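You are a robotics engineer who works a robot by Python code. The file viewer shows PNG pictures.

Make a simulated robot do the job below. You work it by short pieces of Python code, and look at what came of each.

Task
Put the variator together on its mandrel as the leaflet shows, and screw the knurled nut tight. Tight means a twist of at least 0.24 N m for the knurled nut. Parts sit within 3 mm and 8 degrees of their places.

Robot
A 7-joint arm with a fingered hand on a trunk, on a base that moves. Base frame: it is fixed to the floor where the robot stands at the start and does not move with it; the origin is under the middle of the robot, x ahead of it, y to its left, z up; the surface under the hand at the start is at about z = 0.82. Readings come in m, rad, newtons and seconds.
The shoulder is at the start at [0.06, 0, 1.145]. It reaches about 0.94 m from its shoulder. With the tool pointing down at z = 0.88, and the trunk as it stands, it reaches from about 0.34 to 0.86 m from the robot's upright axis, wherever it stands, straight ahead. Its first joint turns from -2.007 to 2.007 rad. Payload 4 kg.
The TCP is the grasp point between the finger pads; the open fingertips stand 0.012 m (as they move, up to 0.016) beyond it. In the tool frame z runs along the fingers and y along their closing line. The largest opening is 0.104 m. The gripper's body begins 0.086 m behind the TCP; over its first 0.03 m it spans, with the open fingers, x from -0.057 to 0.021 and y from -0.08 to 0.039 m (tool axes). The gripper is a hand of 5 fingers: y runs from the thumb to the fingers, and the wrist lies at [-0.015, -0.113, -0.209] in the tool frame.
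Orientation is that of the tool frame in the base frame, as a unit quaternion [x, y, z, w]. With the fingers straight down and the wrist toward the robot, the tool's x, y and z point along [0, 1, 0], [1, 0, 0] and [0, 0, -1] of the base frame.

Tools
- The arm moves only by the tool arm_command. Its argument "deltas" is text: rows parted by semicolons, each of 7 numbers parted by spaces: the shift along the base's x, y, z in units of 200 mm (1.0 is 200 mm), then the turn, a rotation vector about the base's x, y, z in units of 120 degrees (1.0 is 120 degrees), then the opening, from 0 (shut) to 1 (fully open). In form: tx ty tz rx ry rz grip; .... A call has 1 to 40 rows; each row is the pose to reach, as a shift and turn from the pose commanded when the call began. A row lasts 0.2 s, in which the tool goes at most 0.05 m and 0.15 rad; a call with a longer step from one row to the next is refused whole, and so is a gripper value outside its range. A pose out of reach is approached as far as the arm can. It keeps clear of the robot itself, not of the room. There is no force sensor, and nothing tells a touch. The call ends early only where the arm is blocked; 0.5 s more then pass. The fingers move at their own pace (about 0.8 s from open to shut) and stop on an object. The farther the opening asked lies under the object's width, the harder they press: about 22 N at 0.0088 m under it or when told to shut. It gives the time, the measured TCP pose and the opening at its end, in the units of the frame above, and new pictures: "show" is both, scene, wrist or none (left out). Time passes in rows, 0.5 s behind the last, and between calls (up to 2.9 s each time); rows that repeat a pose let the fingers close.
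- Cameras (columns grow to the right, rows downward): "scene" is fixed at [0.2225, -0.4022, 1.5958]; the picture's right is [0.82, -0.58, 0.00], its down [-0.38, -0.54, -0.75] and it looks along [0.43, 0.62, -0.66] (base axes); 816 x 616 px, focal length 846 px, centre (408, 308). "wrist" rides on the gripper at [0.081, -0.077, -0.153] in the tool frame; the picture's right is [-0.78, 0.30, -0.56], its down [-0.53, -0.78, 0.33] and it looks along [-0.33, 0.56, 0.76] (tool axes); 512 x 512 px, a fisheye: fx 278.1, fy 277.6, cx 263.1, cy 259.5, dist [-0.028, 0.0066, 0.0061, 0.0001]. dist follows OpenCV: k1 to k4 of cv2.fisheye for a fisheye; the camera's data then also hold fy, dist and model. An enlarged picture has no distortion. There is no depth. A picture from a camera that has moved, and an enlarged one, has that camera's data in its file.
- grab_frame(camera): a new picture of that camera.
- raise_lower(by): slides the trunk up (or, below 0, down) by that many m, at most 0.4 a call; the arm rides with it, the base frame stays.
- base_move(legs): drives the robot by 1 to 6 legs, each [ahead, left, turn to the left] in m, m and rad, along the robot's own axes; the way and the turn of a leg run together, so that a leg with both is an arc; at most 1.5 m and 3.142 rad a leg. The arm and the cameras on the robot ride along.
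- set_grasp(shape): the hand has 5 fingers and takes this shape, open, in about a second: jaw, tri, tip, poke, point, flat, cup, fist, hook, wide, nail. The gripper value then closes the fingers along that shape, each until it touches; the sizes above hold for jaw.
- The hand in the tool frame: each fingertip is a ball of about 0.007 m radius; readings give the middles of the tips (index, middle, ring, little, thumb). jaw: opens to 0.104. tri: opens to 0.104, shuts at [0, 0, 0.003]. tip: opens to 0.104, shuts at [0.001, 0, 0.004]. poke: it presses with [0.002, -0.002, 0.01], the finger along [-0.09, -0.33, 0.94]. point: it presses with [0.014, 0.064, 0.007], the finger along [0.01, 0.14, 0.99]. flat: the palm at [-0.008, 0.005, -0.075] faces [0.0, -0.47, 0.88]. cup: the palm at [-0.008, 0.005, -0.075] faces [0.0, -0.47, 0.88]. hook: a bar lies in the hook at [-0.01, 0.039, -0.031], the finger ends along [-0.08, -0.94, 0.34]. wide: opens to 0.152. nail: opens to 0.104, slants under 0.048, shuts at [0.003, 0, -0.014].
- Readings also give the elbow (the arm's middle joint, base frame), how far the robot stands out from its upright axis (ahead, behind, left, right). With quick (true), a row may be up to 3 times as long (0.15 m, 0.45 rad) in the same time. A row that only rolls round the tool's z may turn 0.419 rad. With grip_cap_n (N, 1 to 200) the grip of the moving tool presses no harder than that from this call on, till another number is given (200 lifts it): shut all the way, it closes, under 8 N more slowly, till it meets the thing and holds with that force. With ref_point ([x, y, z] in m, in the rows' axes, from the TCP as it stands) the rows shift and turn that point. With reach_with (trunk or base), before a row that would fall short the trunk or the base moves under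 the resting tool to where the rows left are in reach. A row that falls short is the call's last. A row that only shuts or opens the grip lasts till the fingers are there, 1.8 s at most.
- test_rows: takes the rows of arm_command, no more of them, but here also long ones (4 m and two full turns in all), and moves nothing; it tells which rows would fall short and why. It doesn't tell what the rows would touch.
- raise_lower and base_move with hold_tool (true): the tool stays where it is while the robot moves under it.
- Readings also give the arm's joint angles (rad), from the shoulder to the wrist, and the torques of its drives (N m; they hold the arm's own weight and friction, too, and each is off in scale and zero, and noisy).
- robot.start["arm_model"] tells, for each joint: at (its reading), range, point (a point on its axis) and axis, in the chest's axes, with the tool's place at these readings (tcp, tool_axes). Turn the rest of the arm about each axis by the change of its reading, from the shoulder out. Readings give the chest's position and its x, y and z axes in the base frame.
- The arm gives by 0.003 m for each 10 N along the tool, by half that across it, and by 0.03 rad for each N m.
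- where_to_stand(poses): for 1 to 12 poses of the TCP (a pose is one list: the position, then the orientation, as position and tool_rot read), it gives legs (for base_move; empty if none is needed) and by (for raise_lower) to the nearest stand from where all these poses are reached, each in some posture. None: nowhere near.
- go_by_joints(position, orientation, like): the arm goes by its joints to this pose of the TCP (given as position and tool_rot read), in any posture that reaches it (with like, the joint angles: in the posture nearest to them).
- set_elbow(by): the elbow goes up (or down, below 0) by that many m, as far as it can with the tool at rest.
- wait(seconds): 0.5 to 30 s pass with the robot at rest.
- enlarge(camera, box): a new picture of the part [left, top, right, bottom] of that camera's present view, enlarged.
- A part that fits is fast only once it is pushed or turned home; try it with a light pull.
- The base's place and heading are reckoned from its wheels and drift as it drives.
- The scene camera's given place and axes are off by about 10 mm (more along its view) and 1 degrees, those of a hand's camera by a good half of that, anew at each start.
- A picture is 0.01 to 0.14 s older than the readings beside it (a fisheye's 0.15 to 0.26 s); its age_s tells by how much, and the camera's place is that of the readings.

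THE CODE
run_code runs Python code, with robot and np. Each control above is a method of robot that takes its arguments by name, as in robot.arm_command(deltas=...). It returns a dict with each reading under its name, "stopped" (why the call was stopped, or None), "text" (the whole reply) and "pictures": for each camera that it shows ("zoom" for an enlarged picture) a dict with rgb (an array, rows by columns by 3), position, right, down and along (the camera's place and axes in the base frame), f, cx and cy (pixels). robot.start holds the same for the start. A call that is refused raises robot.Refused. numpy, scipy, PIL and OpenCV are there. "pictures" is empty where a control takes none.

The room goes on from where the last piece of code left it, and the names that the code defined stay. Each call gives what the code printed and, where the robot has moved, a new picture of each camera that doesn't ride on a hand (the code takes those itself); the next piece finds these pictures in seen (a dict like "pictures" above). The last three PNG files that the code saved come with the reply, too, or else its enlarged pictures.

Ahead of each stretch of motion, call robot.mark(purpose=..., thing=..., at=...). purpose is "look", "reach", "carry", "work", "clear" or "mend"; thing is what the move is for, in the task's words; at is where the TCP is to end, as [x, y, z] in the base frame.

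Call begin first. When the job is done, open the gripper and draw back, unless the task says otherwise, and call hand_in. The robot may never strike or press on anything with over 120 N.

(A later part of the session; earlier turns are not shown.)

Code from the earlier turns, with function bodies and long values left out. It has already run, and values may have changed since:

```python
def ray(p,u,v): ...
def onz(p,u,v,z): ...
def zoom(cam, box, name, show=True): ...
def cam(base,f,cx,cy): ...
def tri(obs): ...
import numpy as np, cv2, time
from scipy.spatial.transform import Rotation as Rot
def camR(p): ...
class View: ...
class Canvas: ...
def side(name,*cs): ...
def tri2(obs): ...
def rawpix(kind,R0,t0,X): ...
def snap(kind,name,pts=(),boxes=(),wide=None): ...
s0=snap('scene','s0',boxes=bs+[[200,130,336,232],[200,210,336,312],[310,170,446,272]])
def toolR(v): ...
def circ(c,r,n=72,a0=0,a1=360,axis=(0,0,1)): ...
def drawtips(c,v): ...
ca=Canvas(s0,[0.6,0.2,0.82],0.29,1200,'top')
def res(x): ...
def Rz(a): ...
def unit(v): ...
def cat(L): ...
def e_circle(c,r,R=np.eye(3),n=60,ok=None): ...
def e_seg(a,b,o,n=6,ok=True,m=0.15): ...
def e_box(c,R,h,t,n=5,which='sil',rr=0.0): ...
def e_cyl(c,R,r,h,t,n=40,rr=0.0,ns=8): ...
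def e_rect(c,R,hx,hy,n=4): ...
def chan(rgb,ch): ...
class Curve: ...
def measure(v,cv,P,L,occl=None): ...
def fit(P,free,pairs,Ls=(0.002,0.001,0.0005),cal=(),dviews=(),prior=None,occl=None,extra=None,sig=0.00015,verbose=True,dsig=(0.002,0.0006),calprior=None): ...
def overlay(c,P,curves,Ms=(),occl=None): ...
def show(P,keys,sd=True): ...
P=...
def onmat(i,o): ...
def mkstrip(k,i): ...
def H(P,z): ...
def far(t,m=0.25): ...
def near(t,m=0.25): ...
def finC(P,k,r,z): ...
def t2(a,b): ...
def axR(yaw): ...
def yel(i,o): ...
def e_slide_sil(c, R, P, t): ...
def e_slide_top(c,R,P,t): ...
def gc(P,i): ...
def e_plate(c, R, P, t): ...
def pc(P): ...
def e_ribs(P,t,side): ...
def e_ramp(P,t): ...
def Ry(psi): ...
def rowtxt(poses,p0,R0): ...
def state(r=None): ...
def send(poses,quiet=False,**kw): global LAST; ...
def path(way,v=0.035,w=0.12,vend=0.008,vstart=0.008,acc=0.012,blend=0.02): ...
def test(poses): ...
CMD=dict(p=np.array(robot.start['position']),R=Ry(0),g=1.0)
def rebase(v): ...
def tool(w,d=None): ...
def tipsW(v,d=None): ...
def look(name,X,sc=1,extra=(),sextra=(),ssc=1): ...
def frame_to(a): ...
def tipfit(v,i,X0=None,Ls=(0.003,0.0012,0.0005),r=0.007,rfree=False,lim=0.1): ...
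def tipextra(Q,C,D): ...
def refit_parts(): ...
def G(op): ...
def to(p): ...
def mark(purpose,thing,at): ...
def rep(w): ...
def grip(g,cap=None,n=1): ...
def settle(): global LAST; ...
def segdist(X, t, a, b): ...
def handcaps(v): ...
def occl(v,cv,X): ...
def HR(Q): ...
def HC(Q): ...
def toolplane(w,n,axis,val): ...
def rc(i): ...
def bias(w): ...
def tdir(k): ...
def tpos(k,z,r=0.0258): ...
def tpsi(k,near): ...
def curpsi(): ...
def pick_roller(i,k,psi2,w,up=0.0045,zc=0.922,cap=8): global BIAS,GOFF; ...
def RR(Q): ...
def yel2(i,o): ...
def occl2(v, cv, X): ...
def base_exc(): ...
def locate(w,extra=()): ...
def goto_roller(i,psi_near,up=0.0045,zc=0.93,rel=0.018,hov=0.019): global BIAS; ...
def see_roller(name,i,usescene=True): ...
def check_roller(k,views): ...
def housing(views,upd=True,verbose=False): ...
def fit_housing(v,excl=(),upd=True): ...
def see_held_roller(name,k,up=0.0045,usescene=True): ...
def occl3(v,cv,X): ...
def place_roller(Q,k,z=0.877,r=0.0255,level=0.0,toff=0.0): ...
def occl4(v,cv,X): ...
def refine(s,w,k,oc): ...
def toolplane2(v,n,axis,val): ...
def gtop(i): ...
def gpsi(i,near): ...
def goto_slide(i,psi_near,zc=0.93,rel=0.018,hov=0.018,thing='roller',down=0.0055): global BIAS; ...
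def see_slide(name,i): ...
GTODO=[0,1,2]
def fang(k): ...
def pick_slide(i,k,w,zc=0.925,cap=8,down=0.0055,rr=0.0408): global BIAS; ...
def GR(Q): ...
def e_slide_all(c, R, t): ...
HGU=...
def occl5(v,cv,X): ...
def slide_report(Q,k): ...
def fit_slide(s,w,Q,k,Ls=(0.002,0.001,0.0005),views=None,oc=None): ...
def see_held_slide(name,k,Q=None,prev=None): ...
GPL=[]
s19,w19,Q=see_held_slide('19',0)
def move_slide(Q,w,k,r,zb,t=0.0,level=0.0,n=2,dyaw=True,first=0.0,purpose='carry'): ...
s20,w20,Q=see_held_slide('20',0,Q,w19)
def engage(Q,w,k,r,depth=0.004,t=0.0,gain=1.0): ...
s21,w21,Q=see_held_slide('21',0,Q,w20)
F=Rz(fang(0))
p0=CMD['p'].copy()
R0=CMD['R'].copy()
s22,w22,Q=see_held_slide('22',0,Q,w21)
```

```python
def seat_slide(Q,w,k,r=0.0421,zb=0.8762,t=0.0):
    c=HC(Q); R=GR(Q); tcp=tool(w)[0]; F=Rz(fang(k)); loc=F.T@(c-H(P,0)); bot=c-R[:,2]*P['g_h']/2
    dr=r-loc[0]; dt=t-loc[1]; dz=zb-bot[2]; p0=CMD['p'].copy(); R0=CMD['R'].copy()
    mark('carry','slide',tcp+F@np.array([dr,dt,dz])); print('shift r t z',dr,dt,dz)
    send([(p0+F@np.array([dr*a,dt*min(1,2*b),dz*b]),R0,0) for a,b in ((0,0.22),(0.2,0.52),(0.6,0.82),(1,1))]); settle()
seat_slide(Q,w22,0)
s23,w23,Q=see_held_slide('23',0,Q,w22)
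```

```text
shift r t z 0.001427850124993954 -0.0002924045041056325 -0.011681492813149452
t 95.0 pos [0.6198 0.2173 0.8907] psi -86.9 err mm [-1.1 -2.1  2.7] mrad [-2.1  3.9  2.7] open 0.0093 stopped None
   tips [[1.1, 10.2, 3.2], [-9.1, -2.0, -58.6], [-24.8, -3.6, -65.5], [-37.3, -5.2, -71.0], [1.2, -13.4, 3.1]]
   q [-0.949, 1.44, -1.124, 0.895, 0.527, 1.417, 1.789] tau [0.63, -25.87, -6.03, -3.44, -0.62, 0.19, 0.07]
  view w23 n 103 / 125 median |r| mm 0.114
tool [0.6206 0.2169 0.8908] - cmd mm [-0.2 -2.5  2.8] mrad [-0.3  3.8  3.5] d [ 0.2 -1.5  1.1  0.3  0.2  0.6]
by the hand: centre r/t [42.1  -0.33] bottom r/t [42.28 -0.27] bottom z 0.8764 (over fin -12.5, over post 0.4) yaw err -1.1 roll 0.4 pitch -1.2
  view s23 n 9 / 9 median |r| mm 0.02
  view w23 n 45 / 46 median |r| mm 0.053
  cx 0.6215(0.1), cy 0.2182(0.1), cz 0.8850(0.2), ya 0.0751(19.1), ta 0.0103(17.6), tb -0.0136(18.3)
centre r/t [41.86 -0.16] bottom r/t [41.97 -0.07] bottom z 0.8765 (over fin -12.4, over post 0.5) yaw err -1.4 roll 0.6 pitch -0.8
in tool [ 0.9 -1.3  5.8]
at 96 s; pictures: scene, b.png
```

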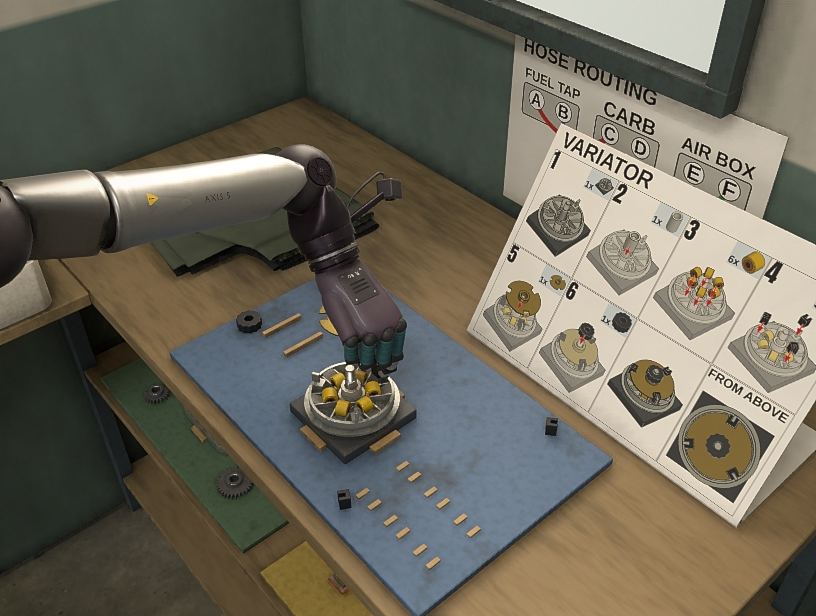

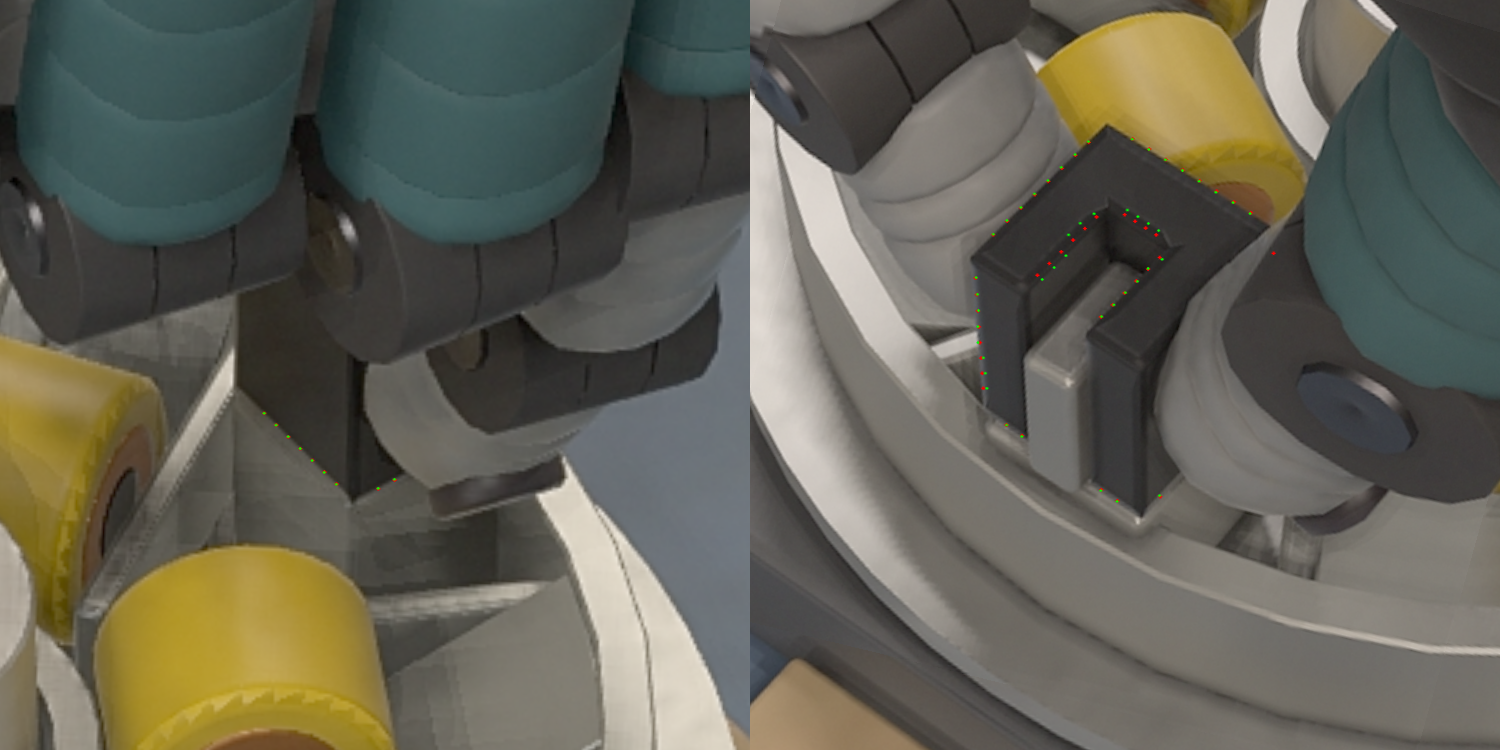

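```python
print('leaflet foot',t2((514,241),(472,186)),s0.onz(ca.n((1150,178)),0.826))
GPL.append(0)
goto_slide(1,46,zc=0.925,rel=0.020,thing='slide')
s24,w24=see_slide('24',1)
def check_slide(k,views):
    c=finC(P,k,0.0419,0.885); Q=dict(cx=c[0],cy=c[1],cz=c[2],ya=fang(k),ta=0.,tb=0.)
    M=fit(Q,['cx','cy','cz','ya'],[(v,cv) for v in views for cv in HGU],Ls=(0.001,0.0005),verbose=False,occl=occl2,prior=dict(cx=(None,.002),cy=(None,.002),cz=(None,.0003),ya=(None,.1))); print('slide',k,[len(m['idx']) for m in M],end=' '); slide_report(Q,k); return Q
check_slide(0,(s24,w24))
```

```text
leaflet foot [0.79257836 0.26143587 0.8256864 ] [ 0.82042214 -0.05041016  0.826     ]
t 96.9 pos [0.6199 0.2176 0.8897] psi -87.0 err mm [-1.  -1.8  1.7] mrad [-0.2  6.   0.7] open 0.0204 stopped None
   tips [[-0.2, 17.4, 3.4], [-7.8, -3.5, -48.5], [-24.8, -5.9, -56.6], [-35.8, -9.1, -63.9], [0.0, -18.6, 3.1]]
   q [-0.949, 1.442, -1.122, 0.895, 0.527, 1.415, 1.791] tau [0.4, -27.48, -6.76, -3.18, -0.71, 0.34, 0.1]
[[0.621, 0.219, 0.899], [0.622, 0.218, 0.919], [0.628, 0.211, 0.922], [0.635, 0.203, 0.921], [0.642, 0.195, 0.921], [0.649, 0.186, 0.92], [0.657, 0.178, 0.919], [0.664, 0.17, 0.919], [0.671, 0.162, 0.918], [0.678, 0.153, 0.917], [0.685, 0.145, 0.917], [0.692, 0.137, 0.916], [0.699, 0.129, 0.916], [0.706, 0.12, 0.915], [0.714, 0.112, 0.914], [0.721, 0.104, 0.914], [0.728, 0.096, 0.913], [0.735, 0.088, 0.913], [0.742, 0.079, 0.912], [0.749, 0.071, 0.911], [0.756, 0.063, 0.911], [0.76, 0.058, 0.892], [0.76, 0.058, 0.873], [0.76, 0.058, 0.863]]
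t 102.3 pos [0.758  0.0575 0.8654] psi 46.1 err mm [-2.1 -0.8  2.7] mrad [ 1.9 -0.8  2.7] open 0.024 stopped None
   tips [[1.8, 19.2, 3.7], [-7.9, -2.8, -46.5], [-25.1, -7.2, -54.5], [-36.6, -7.8, -62.0], [0.0, -20.0, 2.5]]
   q [0.241, 1.279, 0.436, 0.883, 0.188, 0.634, -1.124] tau [0.7, -29.73, 3.55, -7.98, 0.78, -0.39, 0.03]
  view w24 n 217 / 294 median |r| mm 0.107
tool [0.7582 0.0552 0.8648] - cmd mm [-2.  -3.1  2.1] mrad [-0.8 -0.7  0.2] d [-0.6  1.1 -0.4 -0.4 -1.9 -0.5]
  g1x 0.7575, g1y 0.0558, g1a -0.7696
  view w24 n 52 / 52 median |r| mm 0.075
  g1x 0.7575(0.1), g1y 0.0558(0.1), g1a -0.7853(20.8)
slide 0 [39, 16] centre r/t [41.7  -0.32] bottom r/t [41.7  -0.32] bottom z 0.8765 (over fin -12.5, over post 0.4) yaw err -1.1 roll 0.0 pitch 0.0
at 103 s; pictures: scene, b.png, a.png
```

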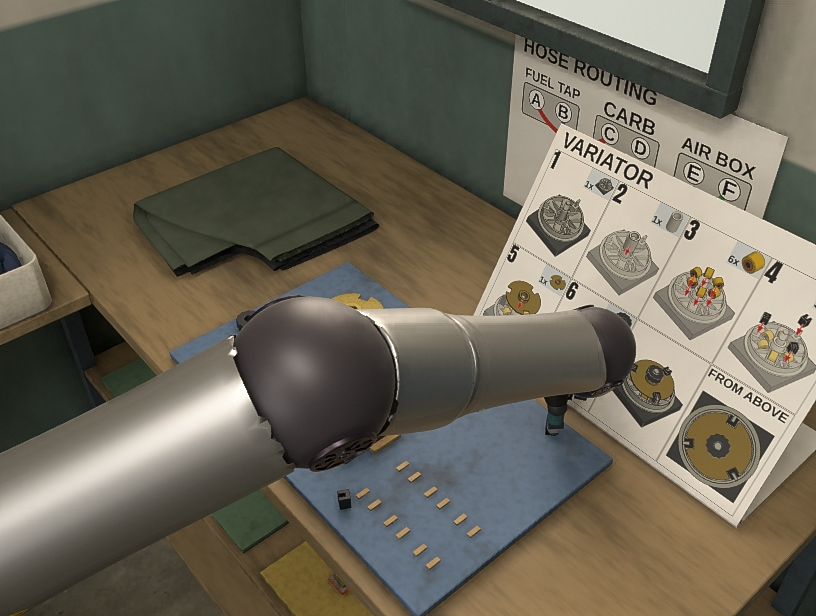

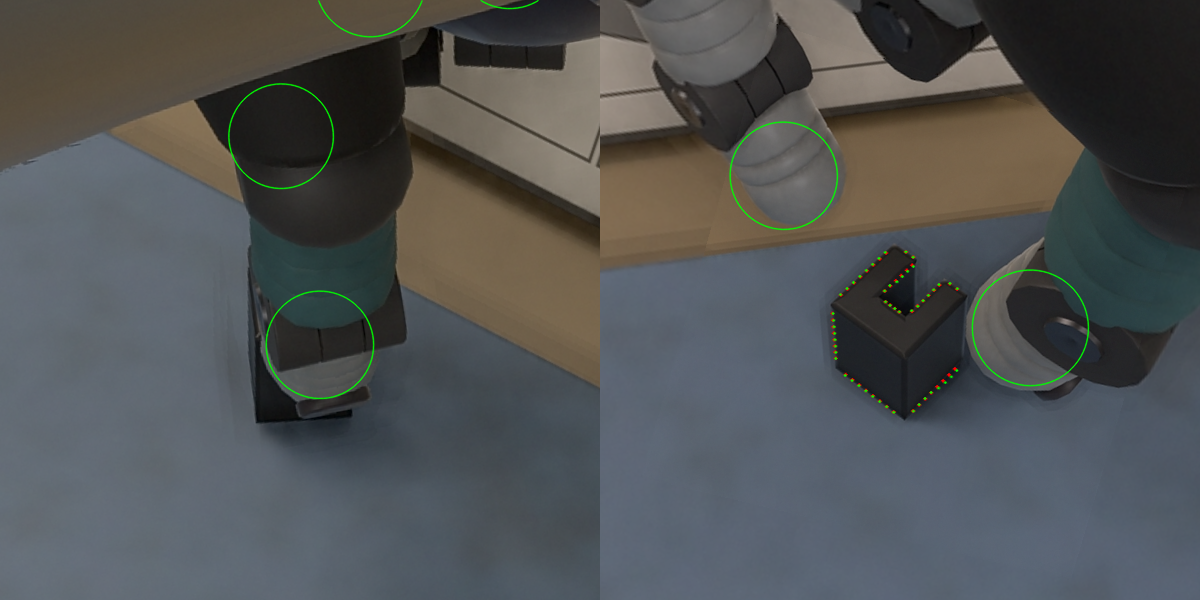

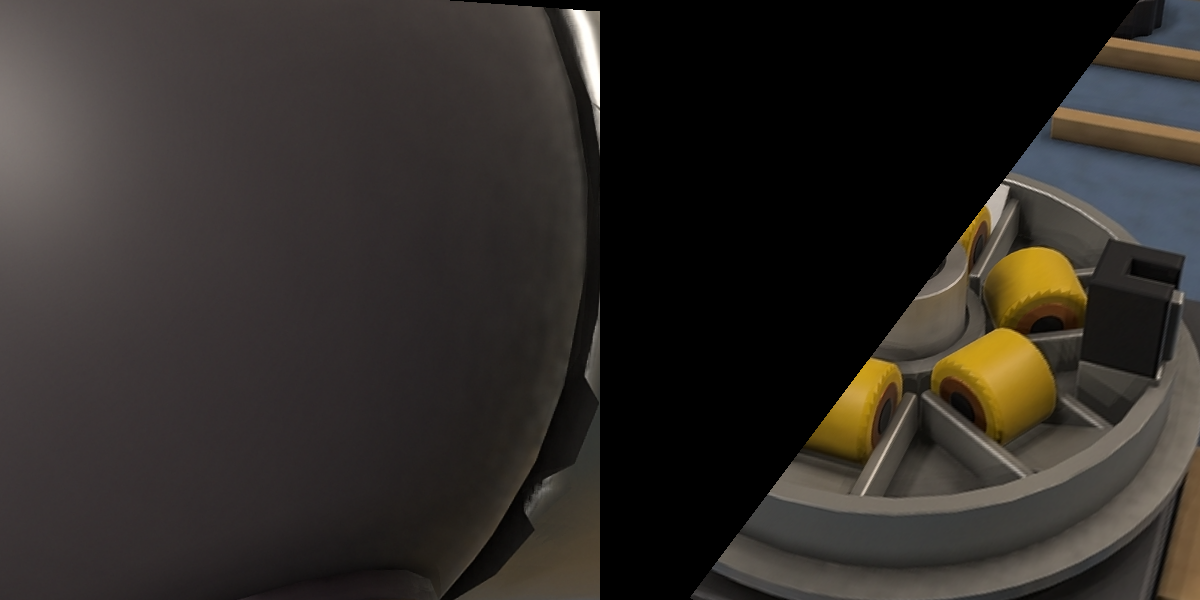

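```python
P['g1a']=-0.775; BH=np.array([-0.0008,-0.002,0.003])
pick_slide(1,2,w24,zc=0.922); GTODO.remove(1)
s25,w25,Q=see_held_slide('25',2)
fit_housing(s25,excl=[(HC(Q),HC(Q),0.014),(finC(P,0,0.042,0.88),finC(P,0,0.042,0.888),0.0115)],upd=False);
```

```text
t 105.3 pos [0.7584 0.0569 0.8462] psi 45.3 err mm [-2.7 -2.6  0.9] mrad [-1.1  2.6 -4.6] open 0.0086 stopped None
   tips [[1.3, 9.0, 4.5], [-7.9, -4.1, -54.0], [-25.3, -7.3, -61.2], [-35.9, -7.9, -66.9], [-0.7, -14.7, 2.1]]
   q [0.237, 1.312, 0.436, 0.871, 0.188, 0.611, -1.129] tau [0.08, -29.22, 3.8, -8.55, 0.69, -0.21, 0.04]
[[0.761, 0.059, 0.855], [0.761, 0.059, 0.874], [0.761, 0.059, 0.902], [0.747, 0.068, 0.915], [0.729, 0.079, 0.916], [0.711, 0.089, 0.916], [0.694, 0.1, 0.916], [0.676, 0.111, 0.917], [0.658, 0.121, 0.917], [0.641, 0.132, 0.917], [0.623, 0.143, 0.918], [0.605, 0.153, 0.918], [0.588, 0.164, 0.919], [0.574, 0.172, 0.919], [0.565, 0.178, 0.913], [0.565, 0.178, 0.905]]
t 109.0 pos [0.5638 0.1767 0.9071] psi -26.4 err mm [-1.1 -0.9  2.2] mrad [ 3.4  2.1 -2.3] open 0.0082 stopped None
   tips [[1.3, 9.0, 4.5], [-7.8, -1.9, -58.6], [-24.8, -4.6, -65.0], [-36.6, -5.4, -71.1], [-0.3, -13.6, 2.6]]
   q [-1.183, 1.054, -0.977, 1.754, 0.709, 0.356, 0.511] tau [0.15, -19.21, -6.73, -4.13, -0.03, -0.74, 0.02]
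  view w25 n 392 / 418 median |r| mm 0.082
tool [0.5636 0.1763 0.9074] - cmd mm [-1.2 -1.4  2.5] mrad [ 3.   3.2 -1.4] d [ 0.   0.3  1.  -0.1 -0.1  1. ]
  view s25 n 21 / 27 median |r| mm 0.026
  view w25 n 46 / 46 median |r| mm 0.032
  cx 0.5622(0.1), cy 0.1782(0.1), cz 0.9018(0.1), ya 4.2971(17.0), ta -0.0251(10.4), tb -0.0044(12.7)
centre r/t [40.05 -1.29] bottom r/t [40.09 -1.5 ] bottom z 0.8933 (over fin 4.4, over post 17.3) yaw err 0.5 roll -1.4 pitch -0.3
in tool [ 1.1 -2.1  5.6]
  view s25 n 188 / 195 median |r| mm 0.063
housing s25 [0.57982 0.2142  0.10123] shift mm/mrad [-0.02 -0.01  1.23]
at 109 s; pictures: scene, b.png
```

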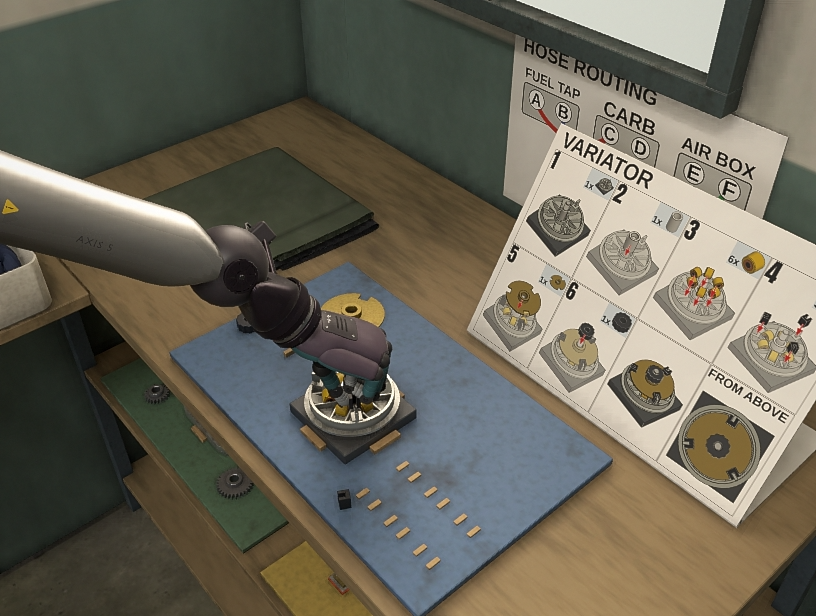

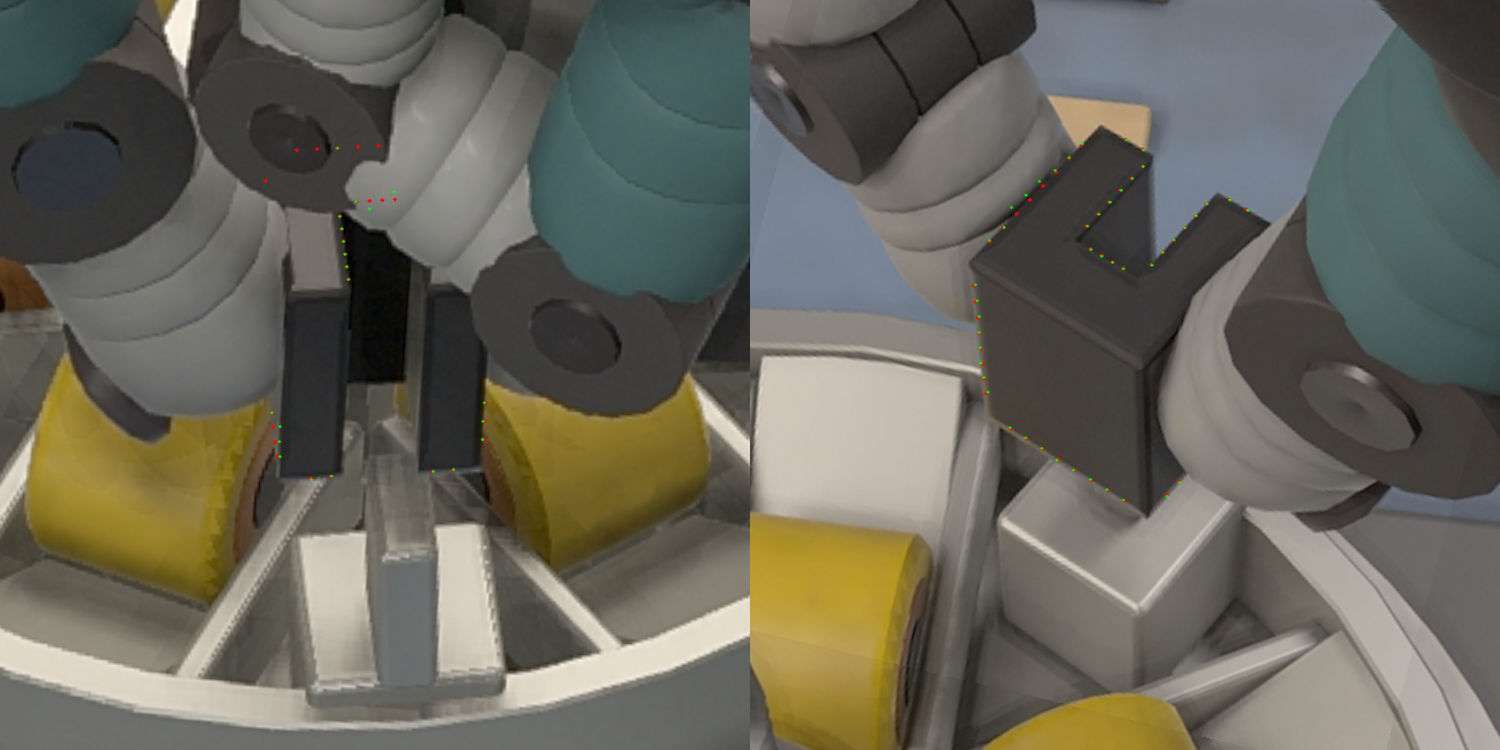

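```python
def engage(Q,w,k,r,depth=0.0013,t=0.0,level=0.0):
    c=HC(Q); R=GR(Q); bot=c-R[:,2]*P['g_h']/2; tcp=tool(w)[0]
    D=Rz(Q['ya'])@Rot.from_rotvec([Q['ta']*(1-level),Q['tb']*(1-level),0]).as_matrix()@R.T
    goal=H(P,P['fin_top']-depth)+Rz(fang(k))@np.array([r,t,0]); d=goal+D@(tcp-bot)-tcp; p0=CMD['p'].copy(); R0=D@CMD['R']
    mark('carry','slide',tcp+d); print('shift mm',(d*1e3).round(2))
    send([(p0+[d[0],d[1],d[2]*f],R0,0) for f in (0.2,0.55,1.0)]); settle()
engage(Q,w25,2,0.0408,level=0.6)
s26,w26,Q=see_held_slide('26',2,Q,w25)
```

```text
shift mm [ 0.87 -1.22 -5.2 ]
t 110.3 pos [0.5643 0.1745 0.9036] psi -26.2 err mm [-1.4 -1.9  3.9] mrad [ 1.5 -0.6  0.5] open 0.0074 stopped None
   tips [[1.9, 9.6, 3.3], [-7.8, -1.9, -58.6], [-25.4, -4.2, -65.3], [-36.6, -5.4, -71.1], [2.3, -14.2, 2.3]]
   q [-1.185, 1.065, -0.97, 1.763, 0.714, 0.323, 0.515] tau [0.48, -18.79, -6.46, -3.16, 0.09, -0.52, 0.0]
  view w26 n 389 / 419 median |r| mm 0.075
tool [0.5646 0.1745 0.9033] - cmd mm [-1.1 -2.   3.7] mrad [ 2.6 -0.2 -1.2] d [ 1.2 -0.1 -0.3 -0.2  0.2  0.3]
by the hand: centre r/t [41.27  0.46] bottom r/t [41.28  0.41] bottom z 0.8893 (over fin 0.3, over post 13.2) yaw err 0.5 roll -0.4 pitch -0.0
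  view s26 n 22 / 26 median |r| mm 0.192
  view w26 n 43 / 44 median |r| mm 0.058
  cx 0.5641(0.1), cy 0.1768(0.1), cz 0.8973(0.2), ya -2.0407(21.3), ta -0.0083(11.6), tb 0.0006(12.8)
centre r/t [40.57  1.03] bottom r/t [40.56  0.96] bottom z 0.8888 (over fin -0.2, over post 12.8) yaw err -2.7 roll -0.5 pitch 0.0
in tool [ 1.8 -1.6  6. ]
at 111 s; pictures: scene, b.png
```

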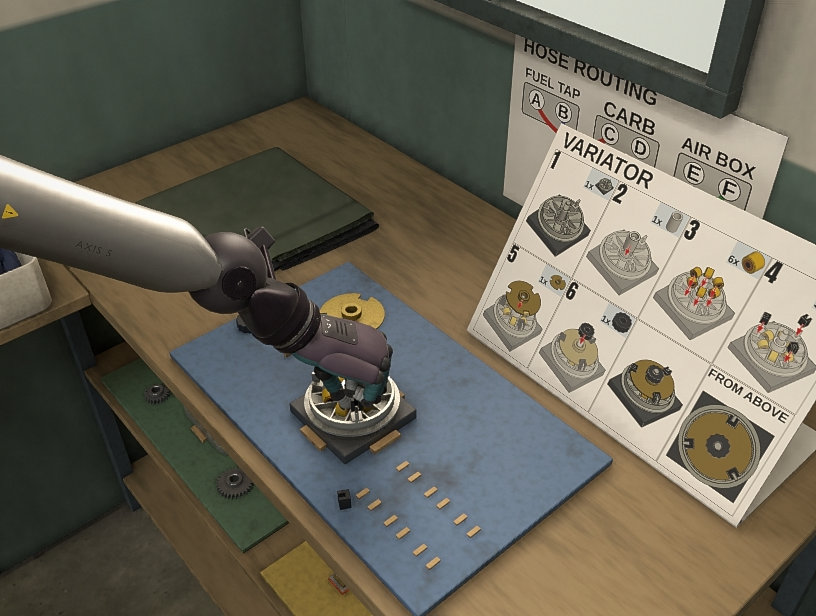

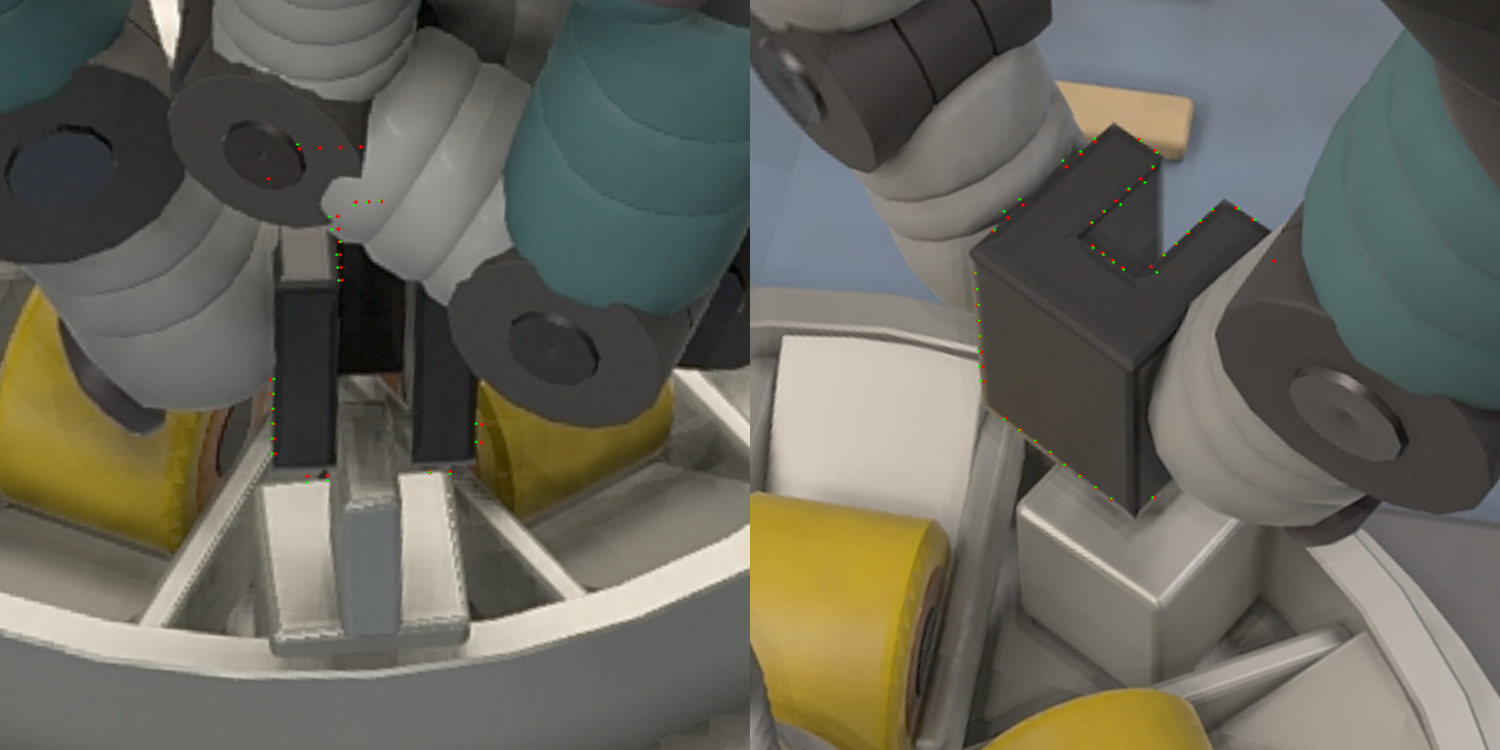

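```python
Q.update(cz=0.8979,cx=Q['cx']+0.0001,cy=Q['cy']+0.0003); fit_slide(s26,w26,Q,2,Ls=(0.0005,0.0004))
def nudge(Q,w,k,dt,dyaw=0.0,dr=0.0,lift=0.0006,down=0.0003):
    F=Rz(fang(k)); p0=CMD['p'].copy(); R0=CMD['R'].copy(); D=Rz(np.radians(dyaw)); tcp=tool(w)[0]; c=HC(Q)
    d=F@np.array([dr,dt,0])+(D@(tcp-c)-(tcp-c)); mark('carry','slide',tcp+d-[0,0,0.001])
    send([(p0+0.6*d+[0,0,lift],Rz(np.radians(dyaw*0.7))@R0,0),(p0+d-[0,0,down],D@R0,0)]); settle()
nudge(Q,w26,2,-0.0008,2.3)
s27,w27,Q=see_held_slide('27',2,Q,w26)
```

```text
view s26 n 19 / 26 median |r| mm 0.09
  view w26 n 45 / 46 median |r| mm 0.047
  cx 0.5641(0.1), cy 0.1771(0.1), cz 0.8979(0.1), ya -2.0360(18.7), ta 0.0018(10.6), tb -0.0026(13.2)
centre r/t [40.29  0.87] bottom r/t [40.31  0.89] bottom z 0.8894 (over fin 0.4, over post 13.3) yaw err -2.4 roll 0.1 pitch -0.1
in tool [ 2.1 -1.8  5.5]
t 111.6 pos [0.5642 0.1749 0.9032] psi -23.8 err mm [-0.9 -1.9  3.8] mrad [0.1 1.2 2.5] open 0.0073 stopped None
   tips [[1.9, 9.6, 3.3], [-7.8, -1.9, -58.6], [-25.4, -4.2, -65.3], [-36.6, -5.4, -71.1], [2.2, -12.7, 3.1]]
   q [-1.161, 1.035, -0.934, 1.773, 0.707, 0.284, 0.464] tau [0.56, -18.64, -4.78, -2.98, 0.01, -0.31, -0.02]
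  view w27 n 393 / 423 median |r| mm 0.079
tool [0.5646 0.1751 0.9031] - cmd mm [-0.5 -1.7  3.7] mrad [1.2 1.2 1.7] d [ 0.8  0.3  0.7 -0.1  0.2  0.1]
by the hand: centre r/t [39.84  0.48] bottom r/t [39.88  0.49] bottom z 0.8891 (over fin 0.1, over post 13.0) yaw err 0.1 roll 0.1 pitch -0.3
  view s27 n 23 / 32 median |r| mm 0.103
  view w27 n 44 / 46 median |r| mm 0.056
  cx 0.5641(0.1), cy 0.1774(0.1), cz 0.8979(0.1), ya -2.0132(18.2), ta -0.0088(10.8), tb -0.0072(13.0)
centre r/t [40.02  0.73] bottom r/t [40.08  0.66] bottom z 0.8893 (over fin 0.4, over post 13.3) yaw err -1.1 roll -0.5 pitch -0.4
in tool [ 1.9 -1.5  5.2]
at 112 s; pictures: scene, b.png
```

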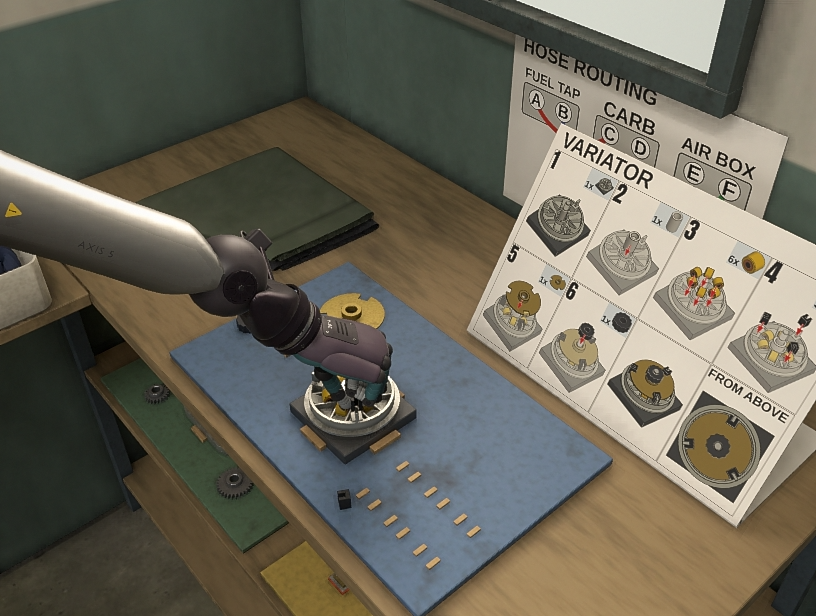

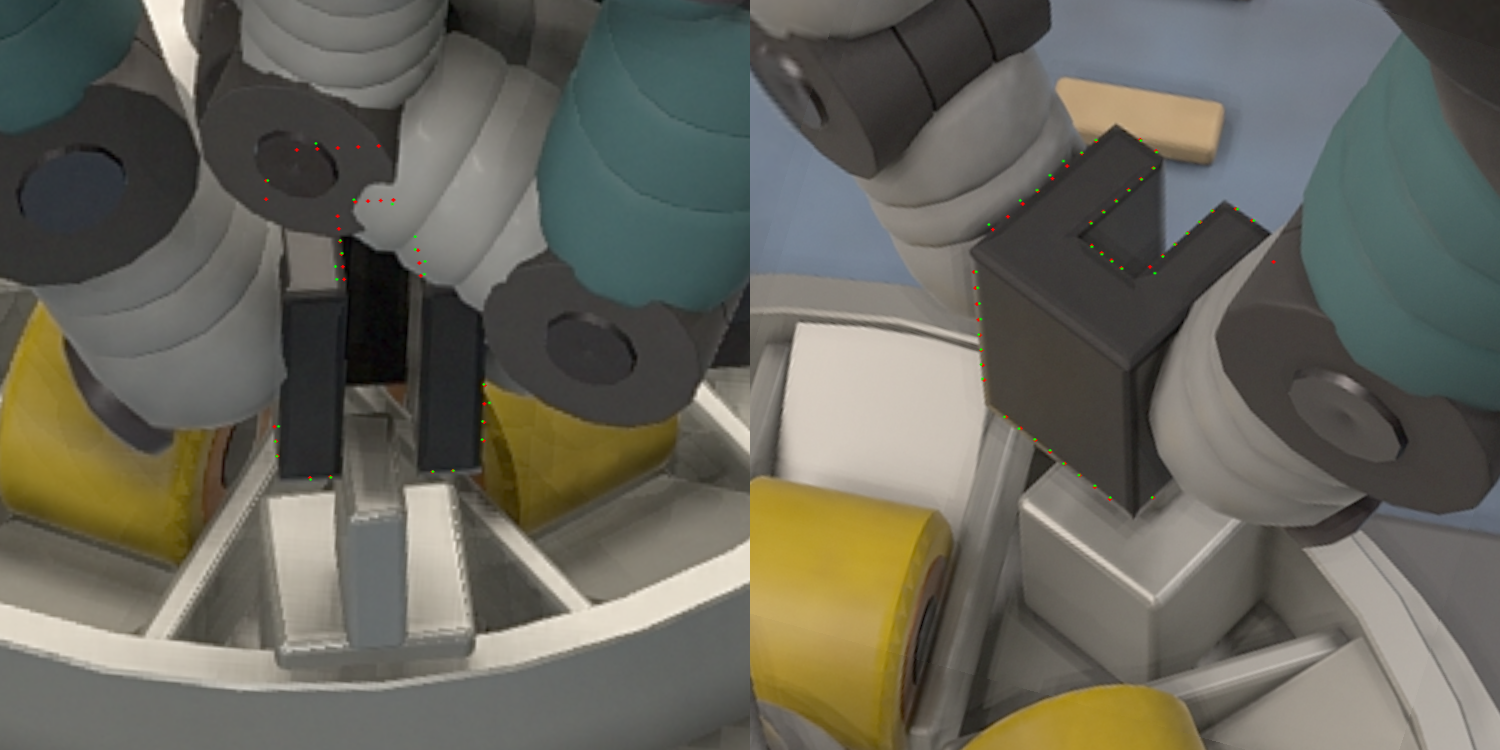

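```python
nudge(Q,w27,2,-0.0007,0.0,dr=0.0003,lift=0.0013,down=0.0)
s28,w28,Q=see_held_slide('28',2,Q,w27)
```

```text
t 112.7 pos [0.5629 0.1752 0.9011] psi -23.9 err mm [-1.4 -1.6  1.7] mrad [1.8 2.2 0.8] open 0.0067 stopped None
   tips [[1.9, 9.6, 3.3], [-7.8, -1.9, -58.6], [-25.4, -4.2, -65.3], [-36.6, -5.4, -71.1], [0.8, -13.7, 3.4]]
   q [-1.161, 1.035, -0.93, 1.777, 0.707, 0.281, 0.463] tau [0.68, -19.19, -6.24, -4.57, 0.13, -0.78, 0.06]
  view w28 n 393 / 420 median |r| mm 0.079
tool [0.5637 0.1747 0.9012] - cmd mm [-0.6 -2.1  1.8] mrad [1.4 2.2 2.3] d [-0.1  0.4  0.6  0.  -0.6  0.2]
by the hand: centre r/t [40.72  0.13] bottom r/t [4.078e+01 4.000e-02] bottom z 0.8875 (over fin -1.5, over post 11.5) yaw err -1.0 roll -0.6 pitch -0.4
  view s28 n 20 / 34 median |r| mm 0.112
  view w28 n 46 / 47 median |r| mm 0.084
  cx 0.5628(0.1), cy 0.1777(0.1), cz 0.8966(0.2), ya -1.9428(20.0), ta 0.0318(11.5), tb -0.0203(13.1)
centre r/t [40.29 -0.48] bottom r/t [40.45 -0.2 ] bottom z 0.8881 (over fin -0.8, over post 12.1) yaw err 3.0 roll 1.8 pitch -1.2
in tool [ 2.4 -2.1  4.5]
at 113 s; pictures: scene, b.png
```

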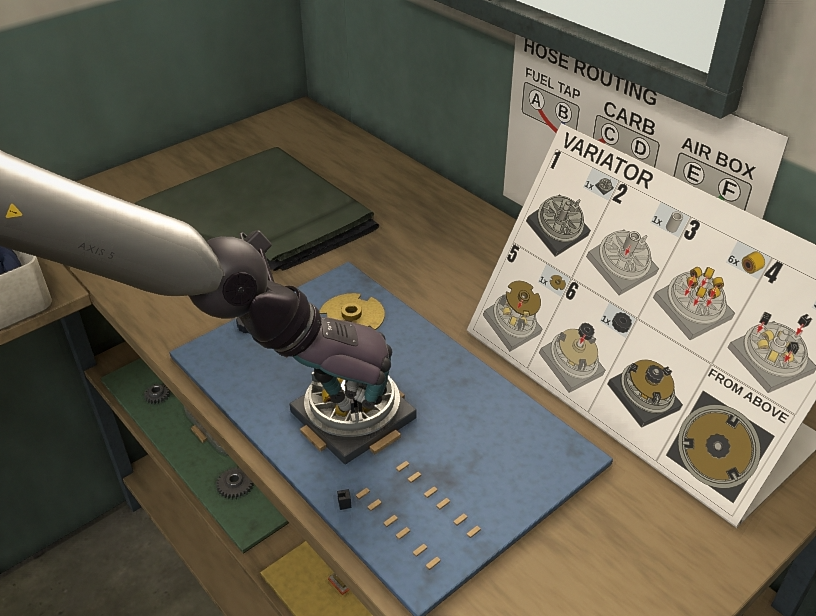

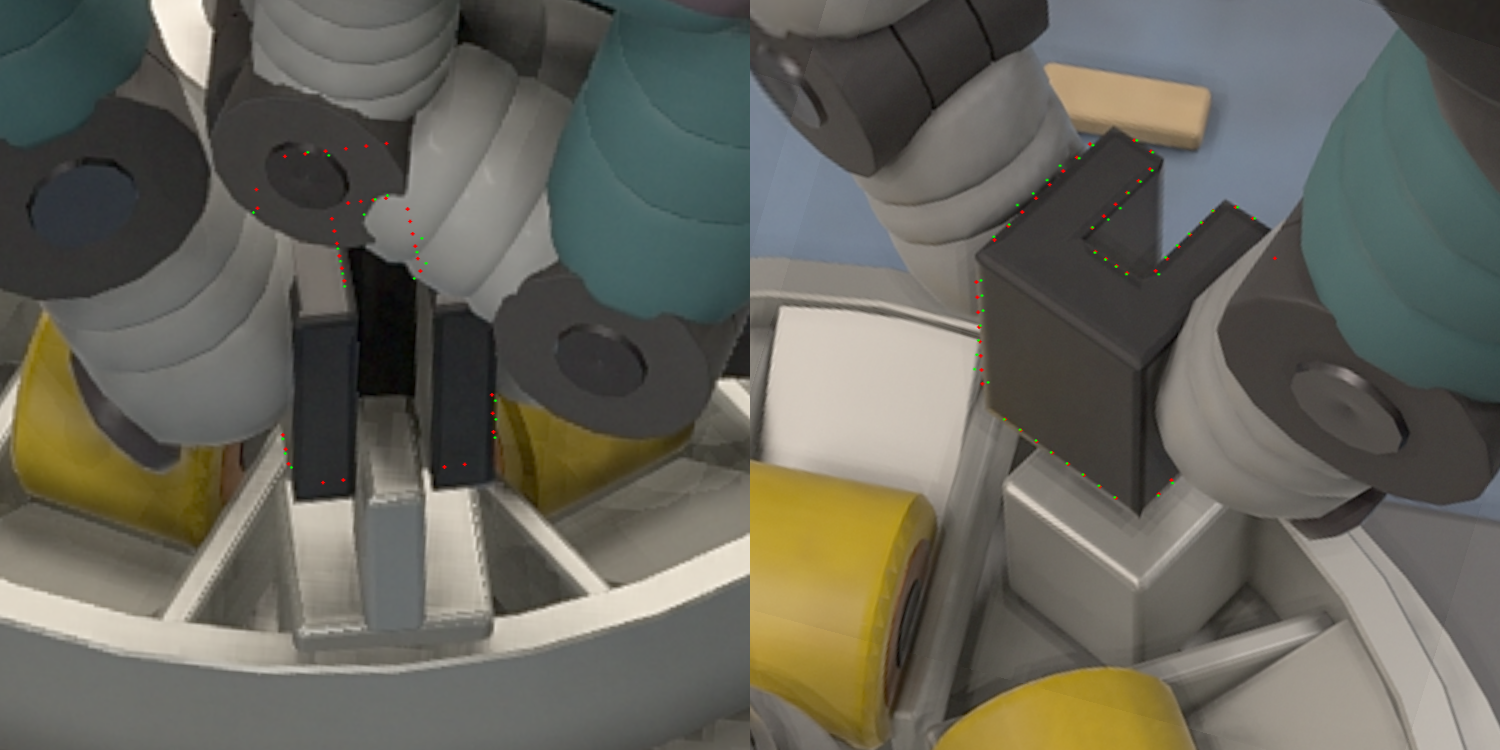

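```python
def occl6(v,cv,X):
    m=occl5(v,cv,X)
    if v.kind=='scene': m|=X[:,2]>Q['cz']+0.003
    return m
p,R=tool(w28); c=p+R@np.array([0.0015,-0.0016,0.0058]); Q.update(cx=c[0],cy=c[1],cz=c[2],ya=fang(2),ta=0.,tb=0.)
fit_slide(s28,w28,Q,2,Ls=(0.0008,0.0005),oc=occl6)
assert Q['cz']<0.8968
seat_slide(Q,w28,2,r=0.0423)
_fs=fit_slide
def fit_slide(s,w,Q_,k,Ls=(0.001,0.0005),views=None,oc=None):
    global Q
    Q=Q_; return _fs(s,w,Q_,k,Ls,views,oc or occl6)
s29,w29,Q=see_held_slide('29',2,Q,w28)
```

```text
view s28 n 12 / 12 median |r| mm 0.022
  view w28 n 46 / 47 median |r| mm 0.052
  cx 0.5629(0.1), cy 0.1769(0.1), cz 0.8954(0.2), ya 4.3147(17.3), ta -0.0019(10.3), tb 0.0009(16.0)
centre r/t [40.98 -0.06] bottom r/t [40.98 -0.08] bottom z 0.8869 (over fin -2.1, over post 10.8) yaw err 1.5 roll -0.1 pitch 0.1
in tool [ 1.7 -1.7  5.8]
shift r t z 0.0013151623016306874 6.189993538658675e-05 -0.010670441255662522
t 114.6 pos [0.5637 0.174  0.8898] psi -23.8 err mm [-0.2 -1.6  1.1] mrad [1.8 2.3 2.5] open 0.0066 stopped None
   tips [[1.9, 9.6, 3.3], [-7.8, -1.9, -58.6], [-25.4, -4.2, -65.3], [-36.6, -5.4, -71.1], [0.8, -13.7, 3.4]]
   q [-1.145, 1.049, -0.906, 1.777, 0.714, 0.257, 0.461] tau [0.92, -20.6, -6.58, -3.2, 0.03, -0.74, 0.05]
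  view w29 n 373 / 413 median |r| mm 0.077
tool [0.5634 0.1736 0.8911] - cmd mm [-0.4 -1.9  2.4] mrad [1.7 1.7 2.6] d [ 0.3 -0.5  0.7 -0.4 -0.2  1. ]
by the hand: centre r/t [42.07  0.09] bottom r/t [42.06  0.08] bottom z 0.8768 (over fin -12.1, over post 0.8) yaw err 1.5 roll -0.1 pitch 0.1
  view s29 n 12 / 12 median |r| mm 0.032
  view w29 n 45 / 46 median |r| mm 0.065
  cx 0.5627(0.1), cy 0.1760(0.1), cz 0.8852(0.2), ya -1.9928(19.2), ta -0.0182(12.2), tb 0.0147(15.0)
centre r/t [41.9   0.13] bottom r/t [ 4.177e+01 -2.000e-02] bottom z 0.8767 (over fin -12.2, over post 0.7) yaw err 0.1 roll -1.0 pitch 0.8
in tool [ 1.8 -1.7  5.9]
at 115 s; pictures: scene, b.png
```

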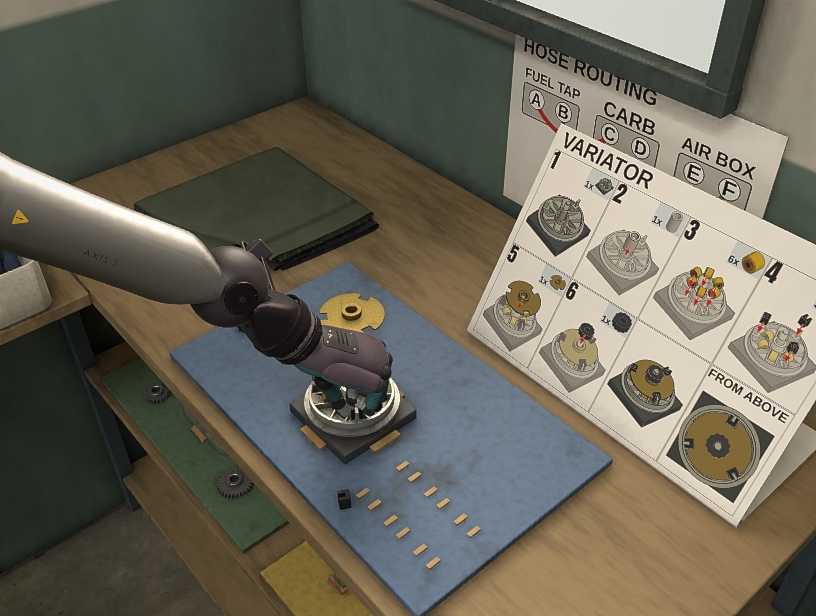

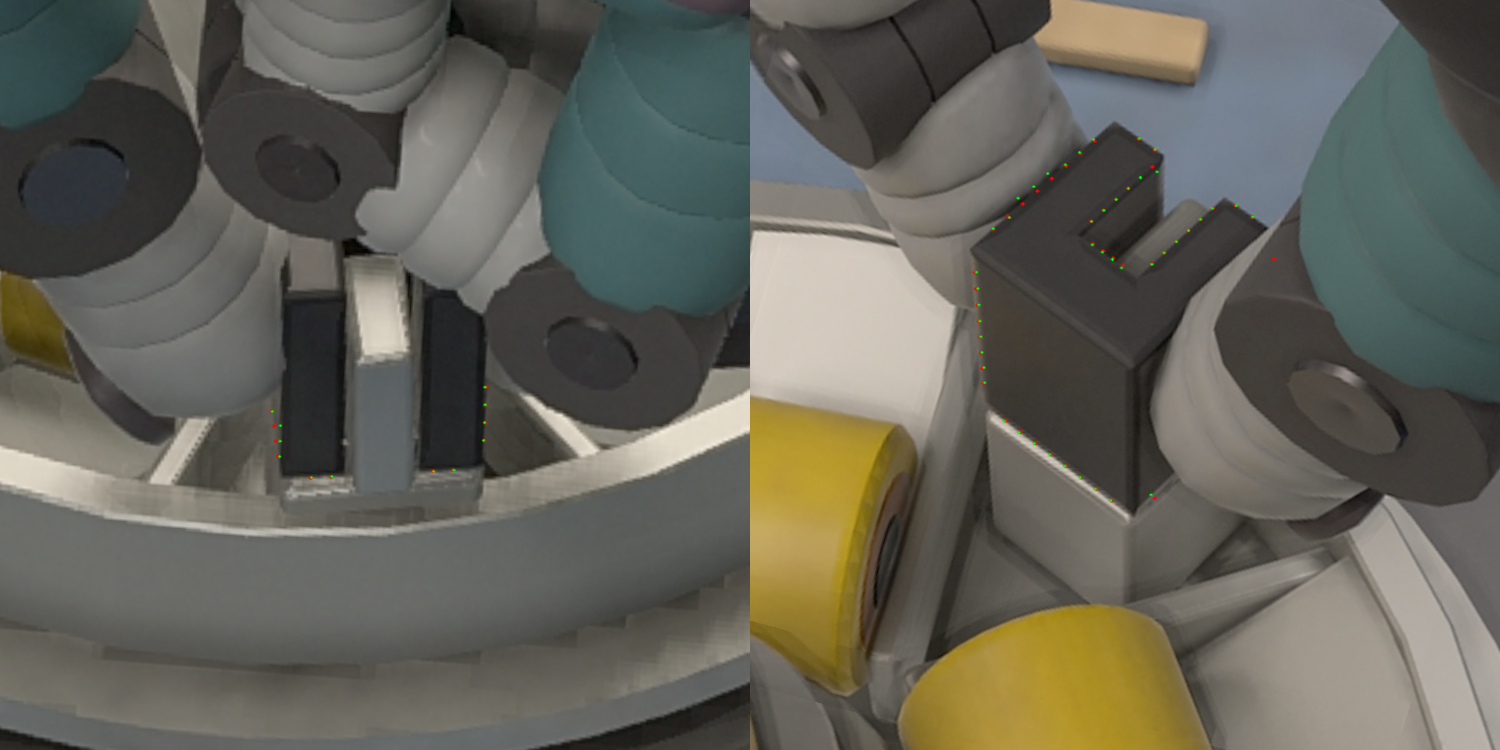

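```python
GPL.append(2)
goto_slide(2,67,zc=0.925,rel=0.020,thing='slide')
s30,w30=see_slide('30',2)
check_slide(2,(w30,))
```

```text
t 116.5 pos [0.5635 0.1736 0.8898] psi -23.9 err mm [-0.4 -2.   1.1] mrad [1.8 2.2 0.8] open 0.0221 stopped None
   tips [[0.3, 17.4, 4.5], [-10.5, -2.9, -47.7], [-24.3, -7.4, -56.8], [-34.8, -8.6, -61.9], [0.0, -18.2, 2.7]]
   q [-1.143, 1.049, -0.906, 1.777, 0.714, 0.257, 0.461] tau [0.2, -19.96, -6.82, -4.32, 0.07, -0.7, 0.04]
[[0.564, 0.176, 0.899], [0.563, 0.175, 0.919], [0.559, 0.171, 0.921], [0.555, 0.166, 0.92], [0.55, 0.161, 0.919], [0.546, 0.156, 0.918], [0.542, 0.152, 0.918], [0.537, 0.147, 0.917], [0.533, 0.142, 0.916], [0.528, 0.138, 0.915], [0.524, 0.133, 0.914], [0.52, 0.128, 0.913], [0.515, 0.123, 0.912], [0.511, 0.119, 0.911], [0.506, 0.114, 0.91], [0.504, 0.111, 0.891], [0.504, 0.111, 0.872], [0.504, 0.111, 0.862]]
t 120.6 pos [0.5032 0.1103 0.8649] psi 66.8 err mm [-0.9 -1.1  2.6] mrad [-2.   0.4 -3.2] open 0.0251 stopped None
   tips [[0.9, 19.0, 4.0], [-9.4, -3.6, -47.5], [-25.1, -7.6, -55.1], [-34.8, -8.6, -61.9], [-0.1, -19.7, 2.5]]
   q [0.714, 1.11, 0.932, 1.869, -0.59, 0.305, -0.841] tau [-0.16, -18.44, 6.59, -2.42, 0.31, -0.55, 0.07]
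  view w30 n 273 / 351 median |r| mm 0.054
tool [0.5024 0.1096 0.865 ] - cmd mm [-1.7 -1.8  2.7] mrad [-1.7  1.1 -2.9] d [-0.5  0.5  0.7 -0.2 -0.5  0.3]
  g2x 0.5020, g2y 0.1083, g2a 2.7402
  view w30 n 50 / 50 median |r| mm 0.047
  g2x 0.5020(0.1), g2y 0.1084(0.1), g2a 2.7479(22.3)
slide 2 [5] centre r/t [43.32 -0.55] bottom r/t [43.32 -0.55] bottom z 0.8764 (over fin -12.5, over post 0.4) yaw err -1.8 roll 0.0 pitch 0.0
at 121 s; pictures: scene, b.png, a.png
```

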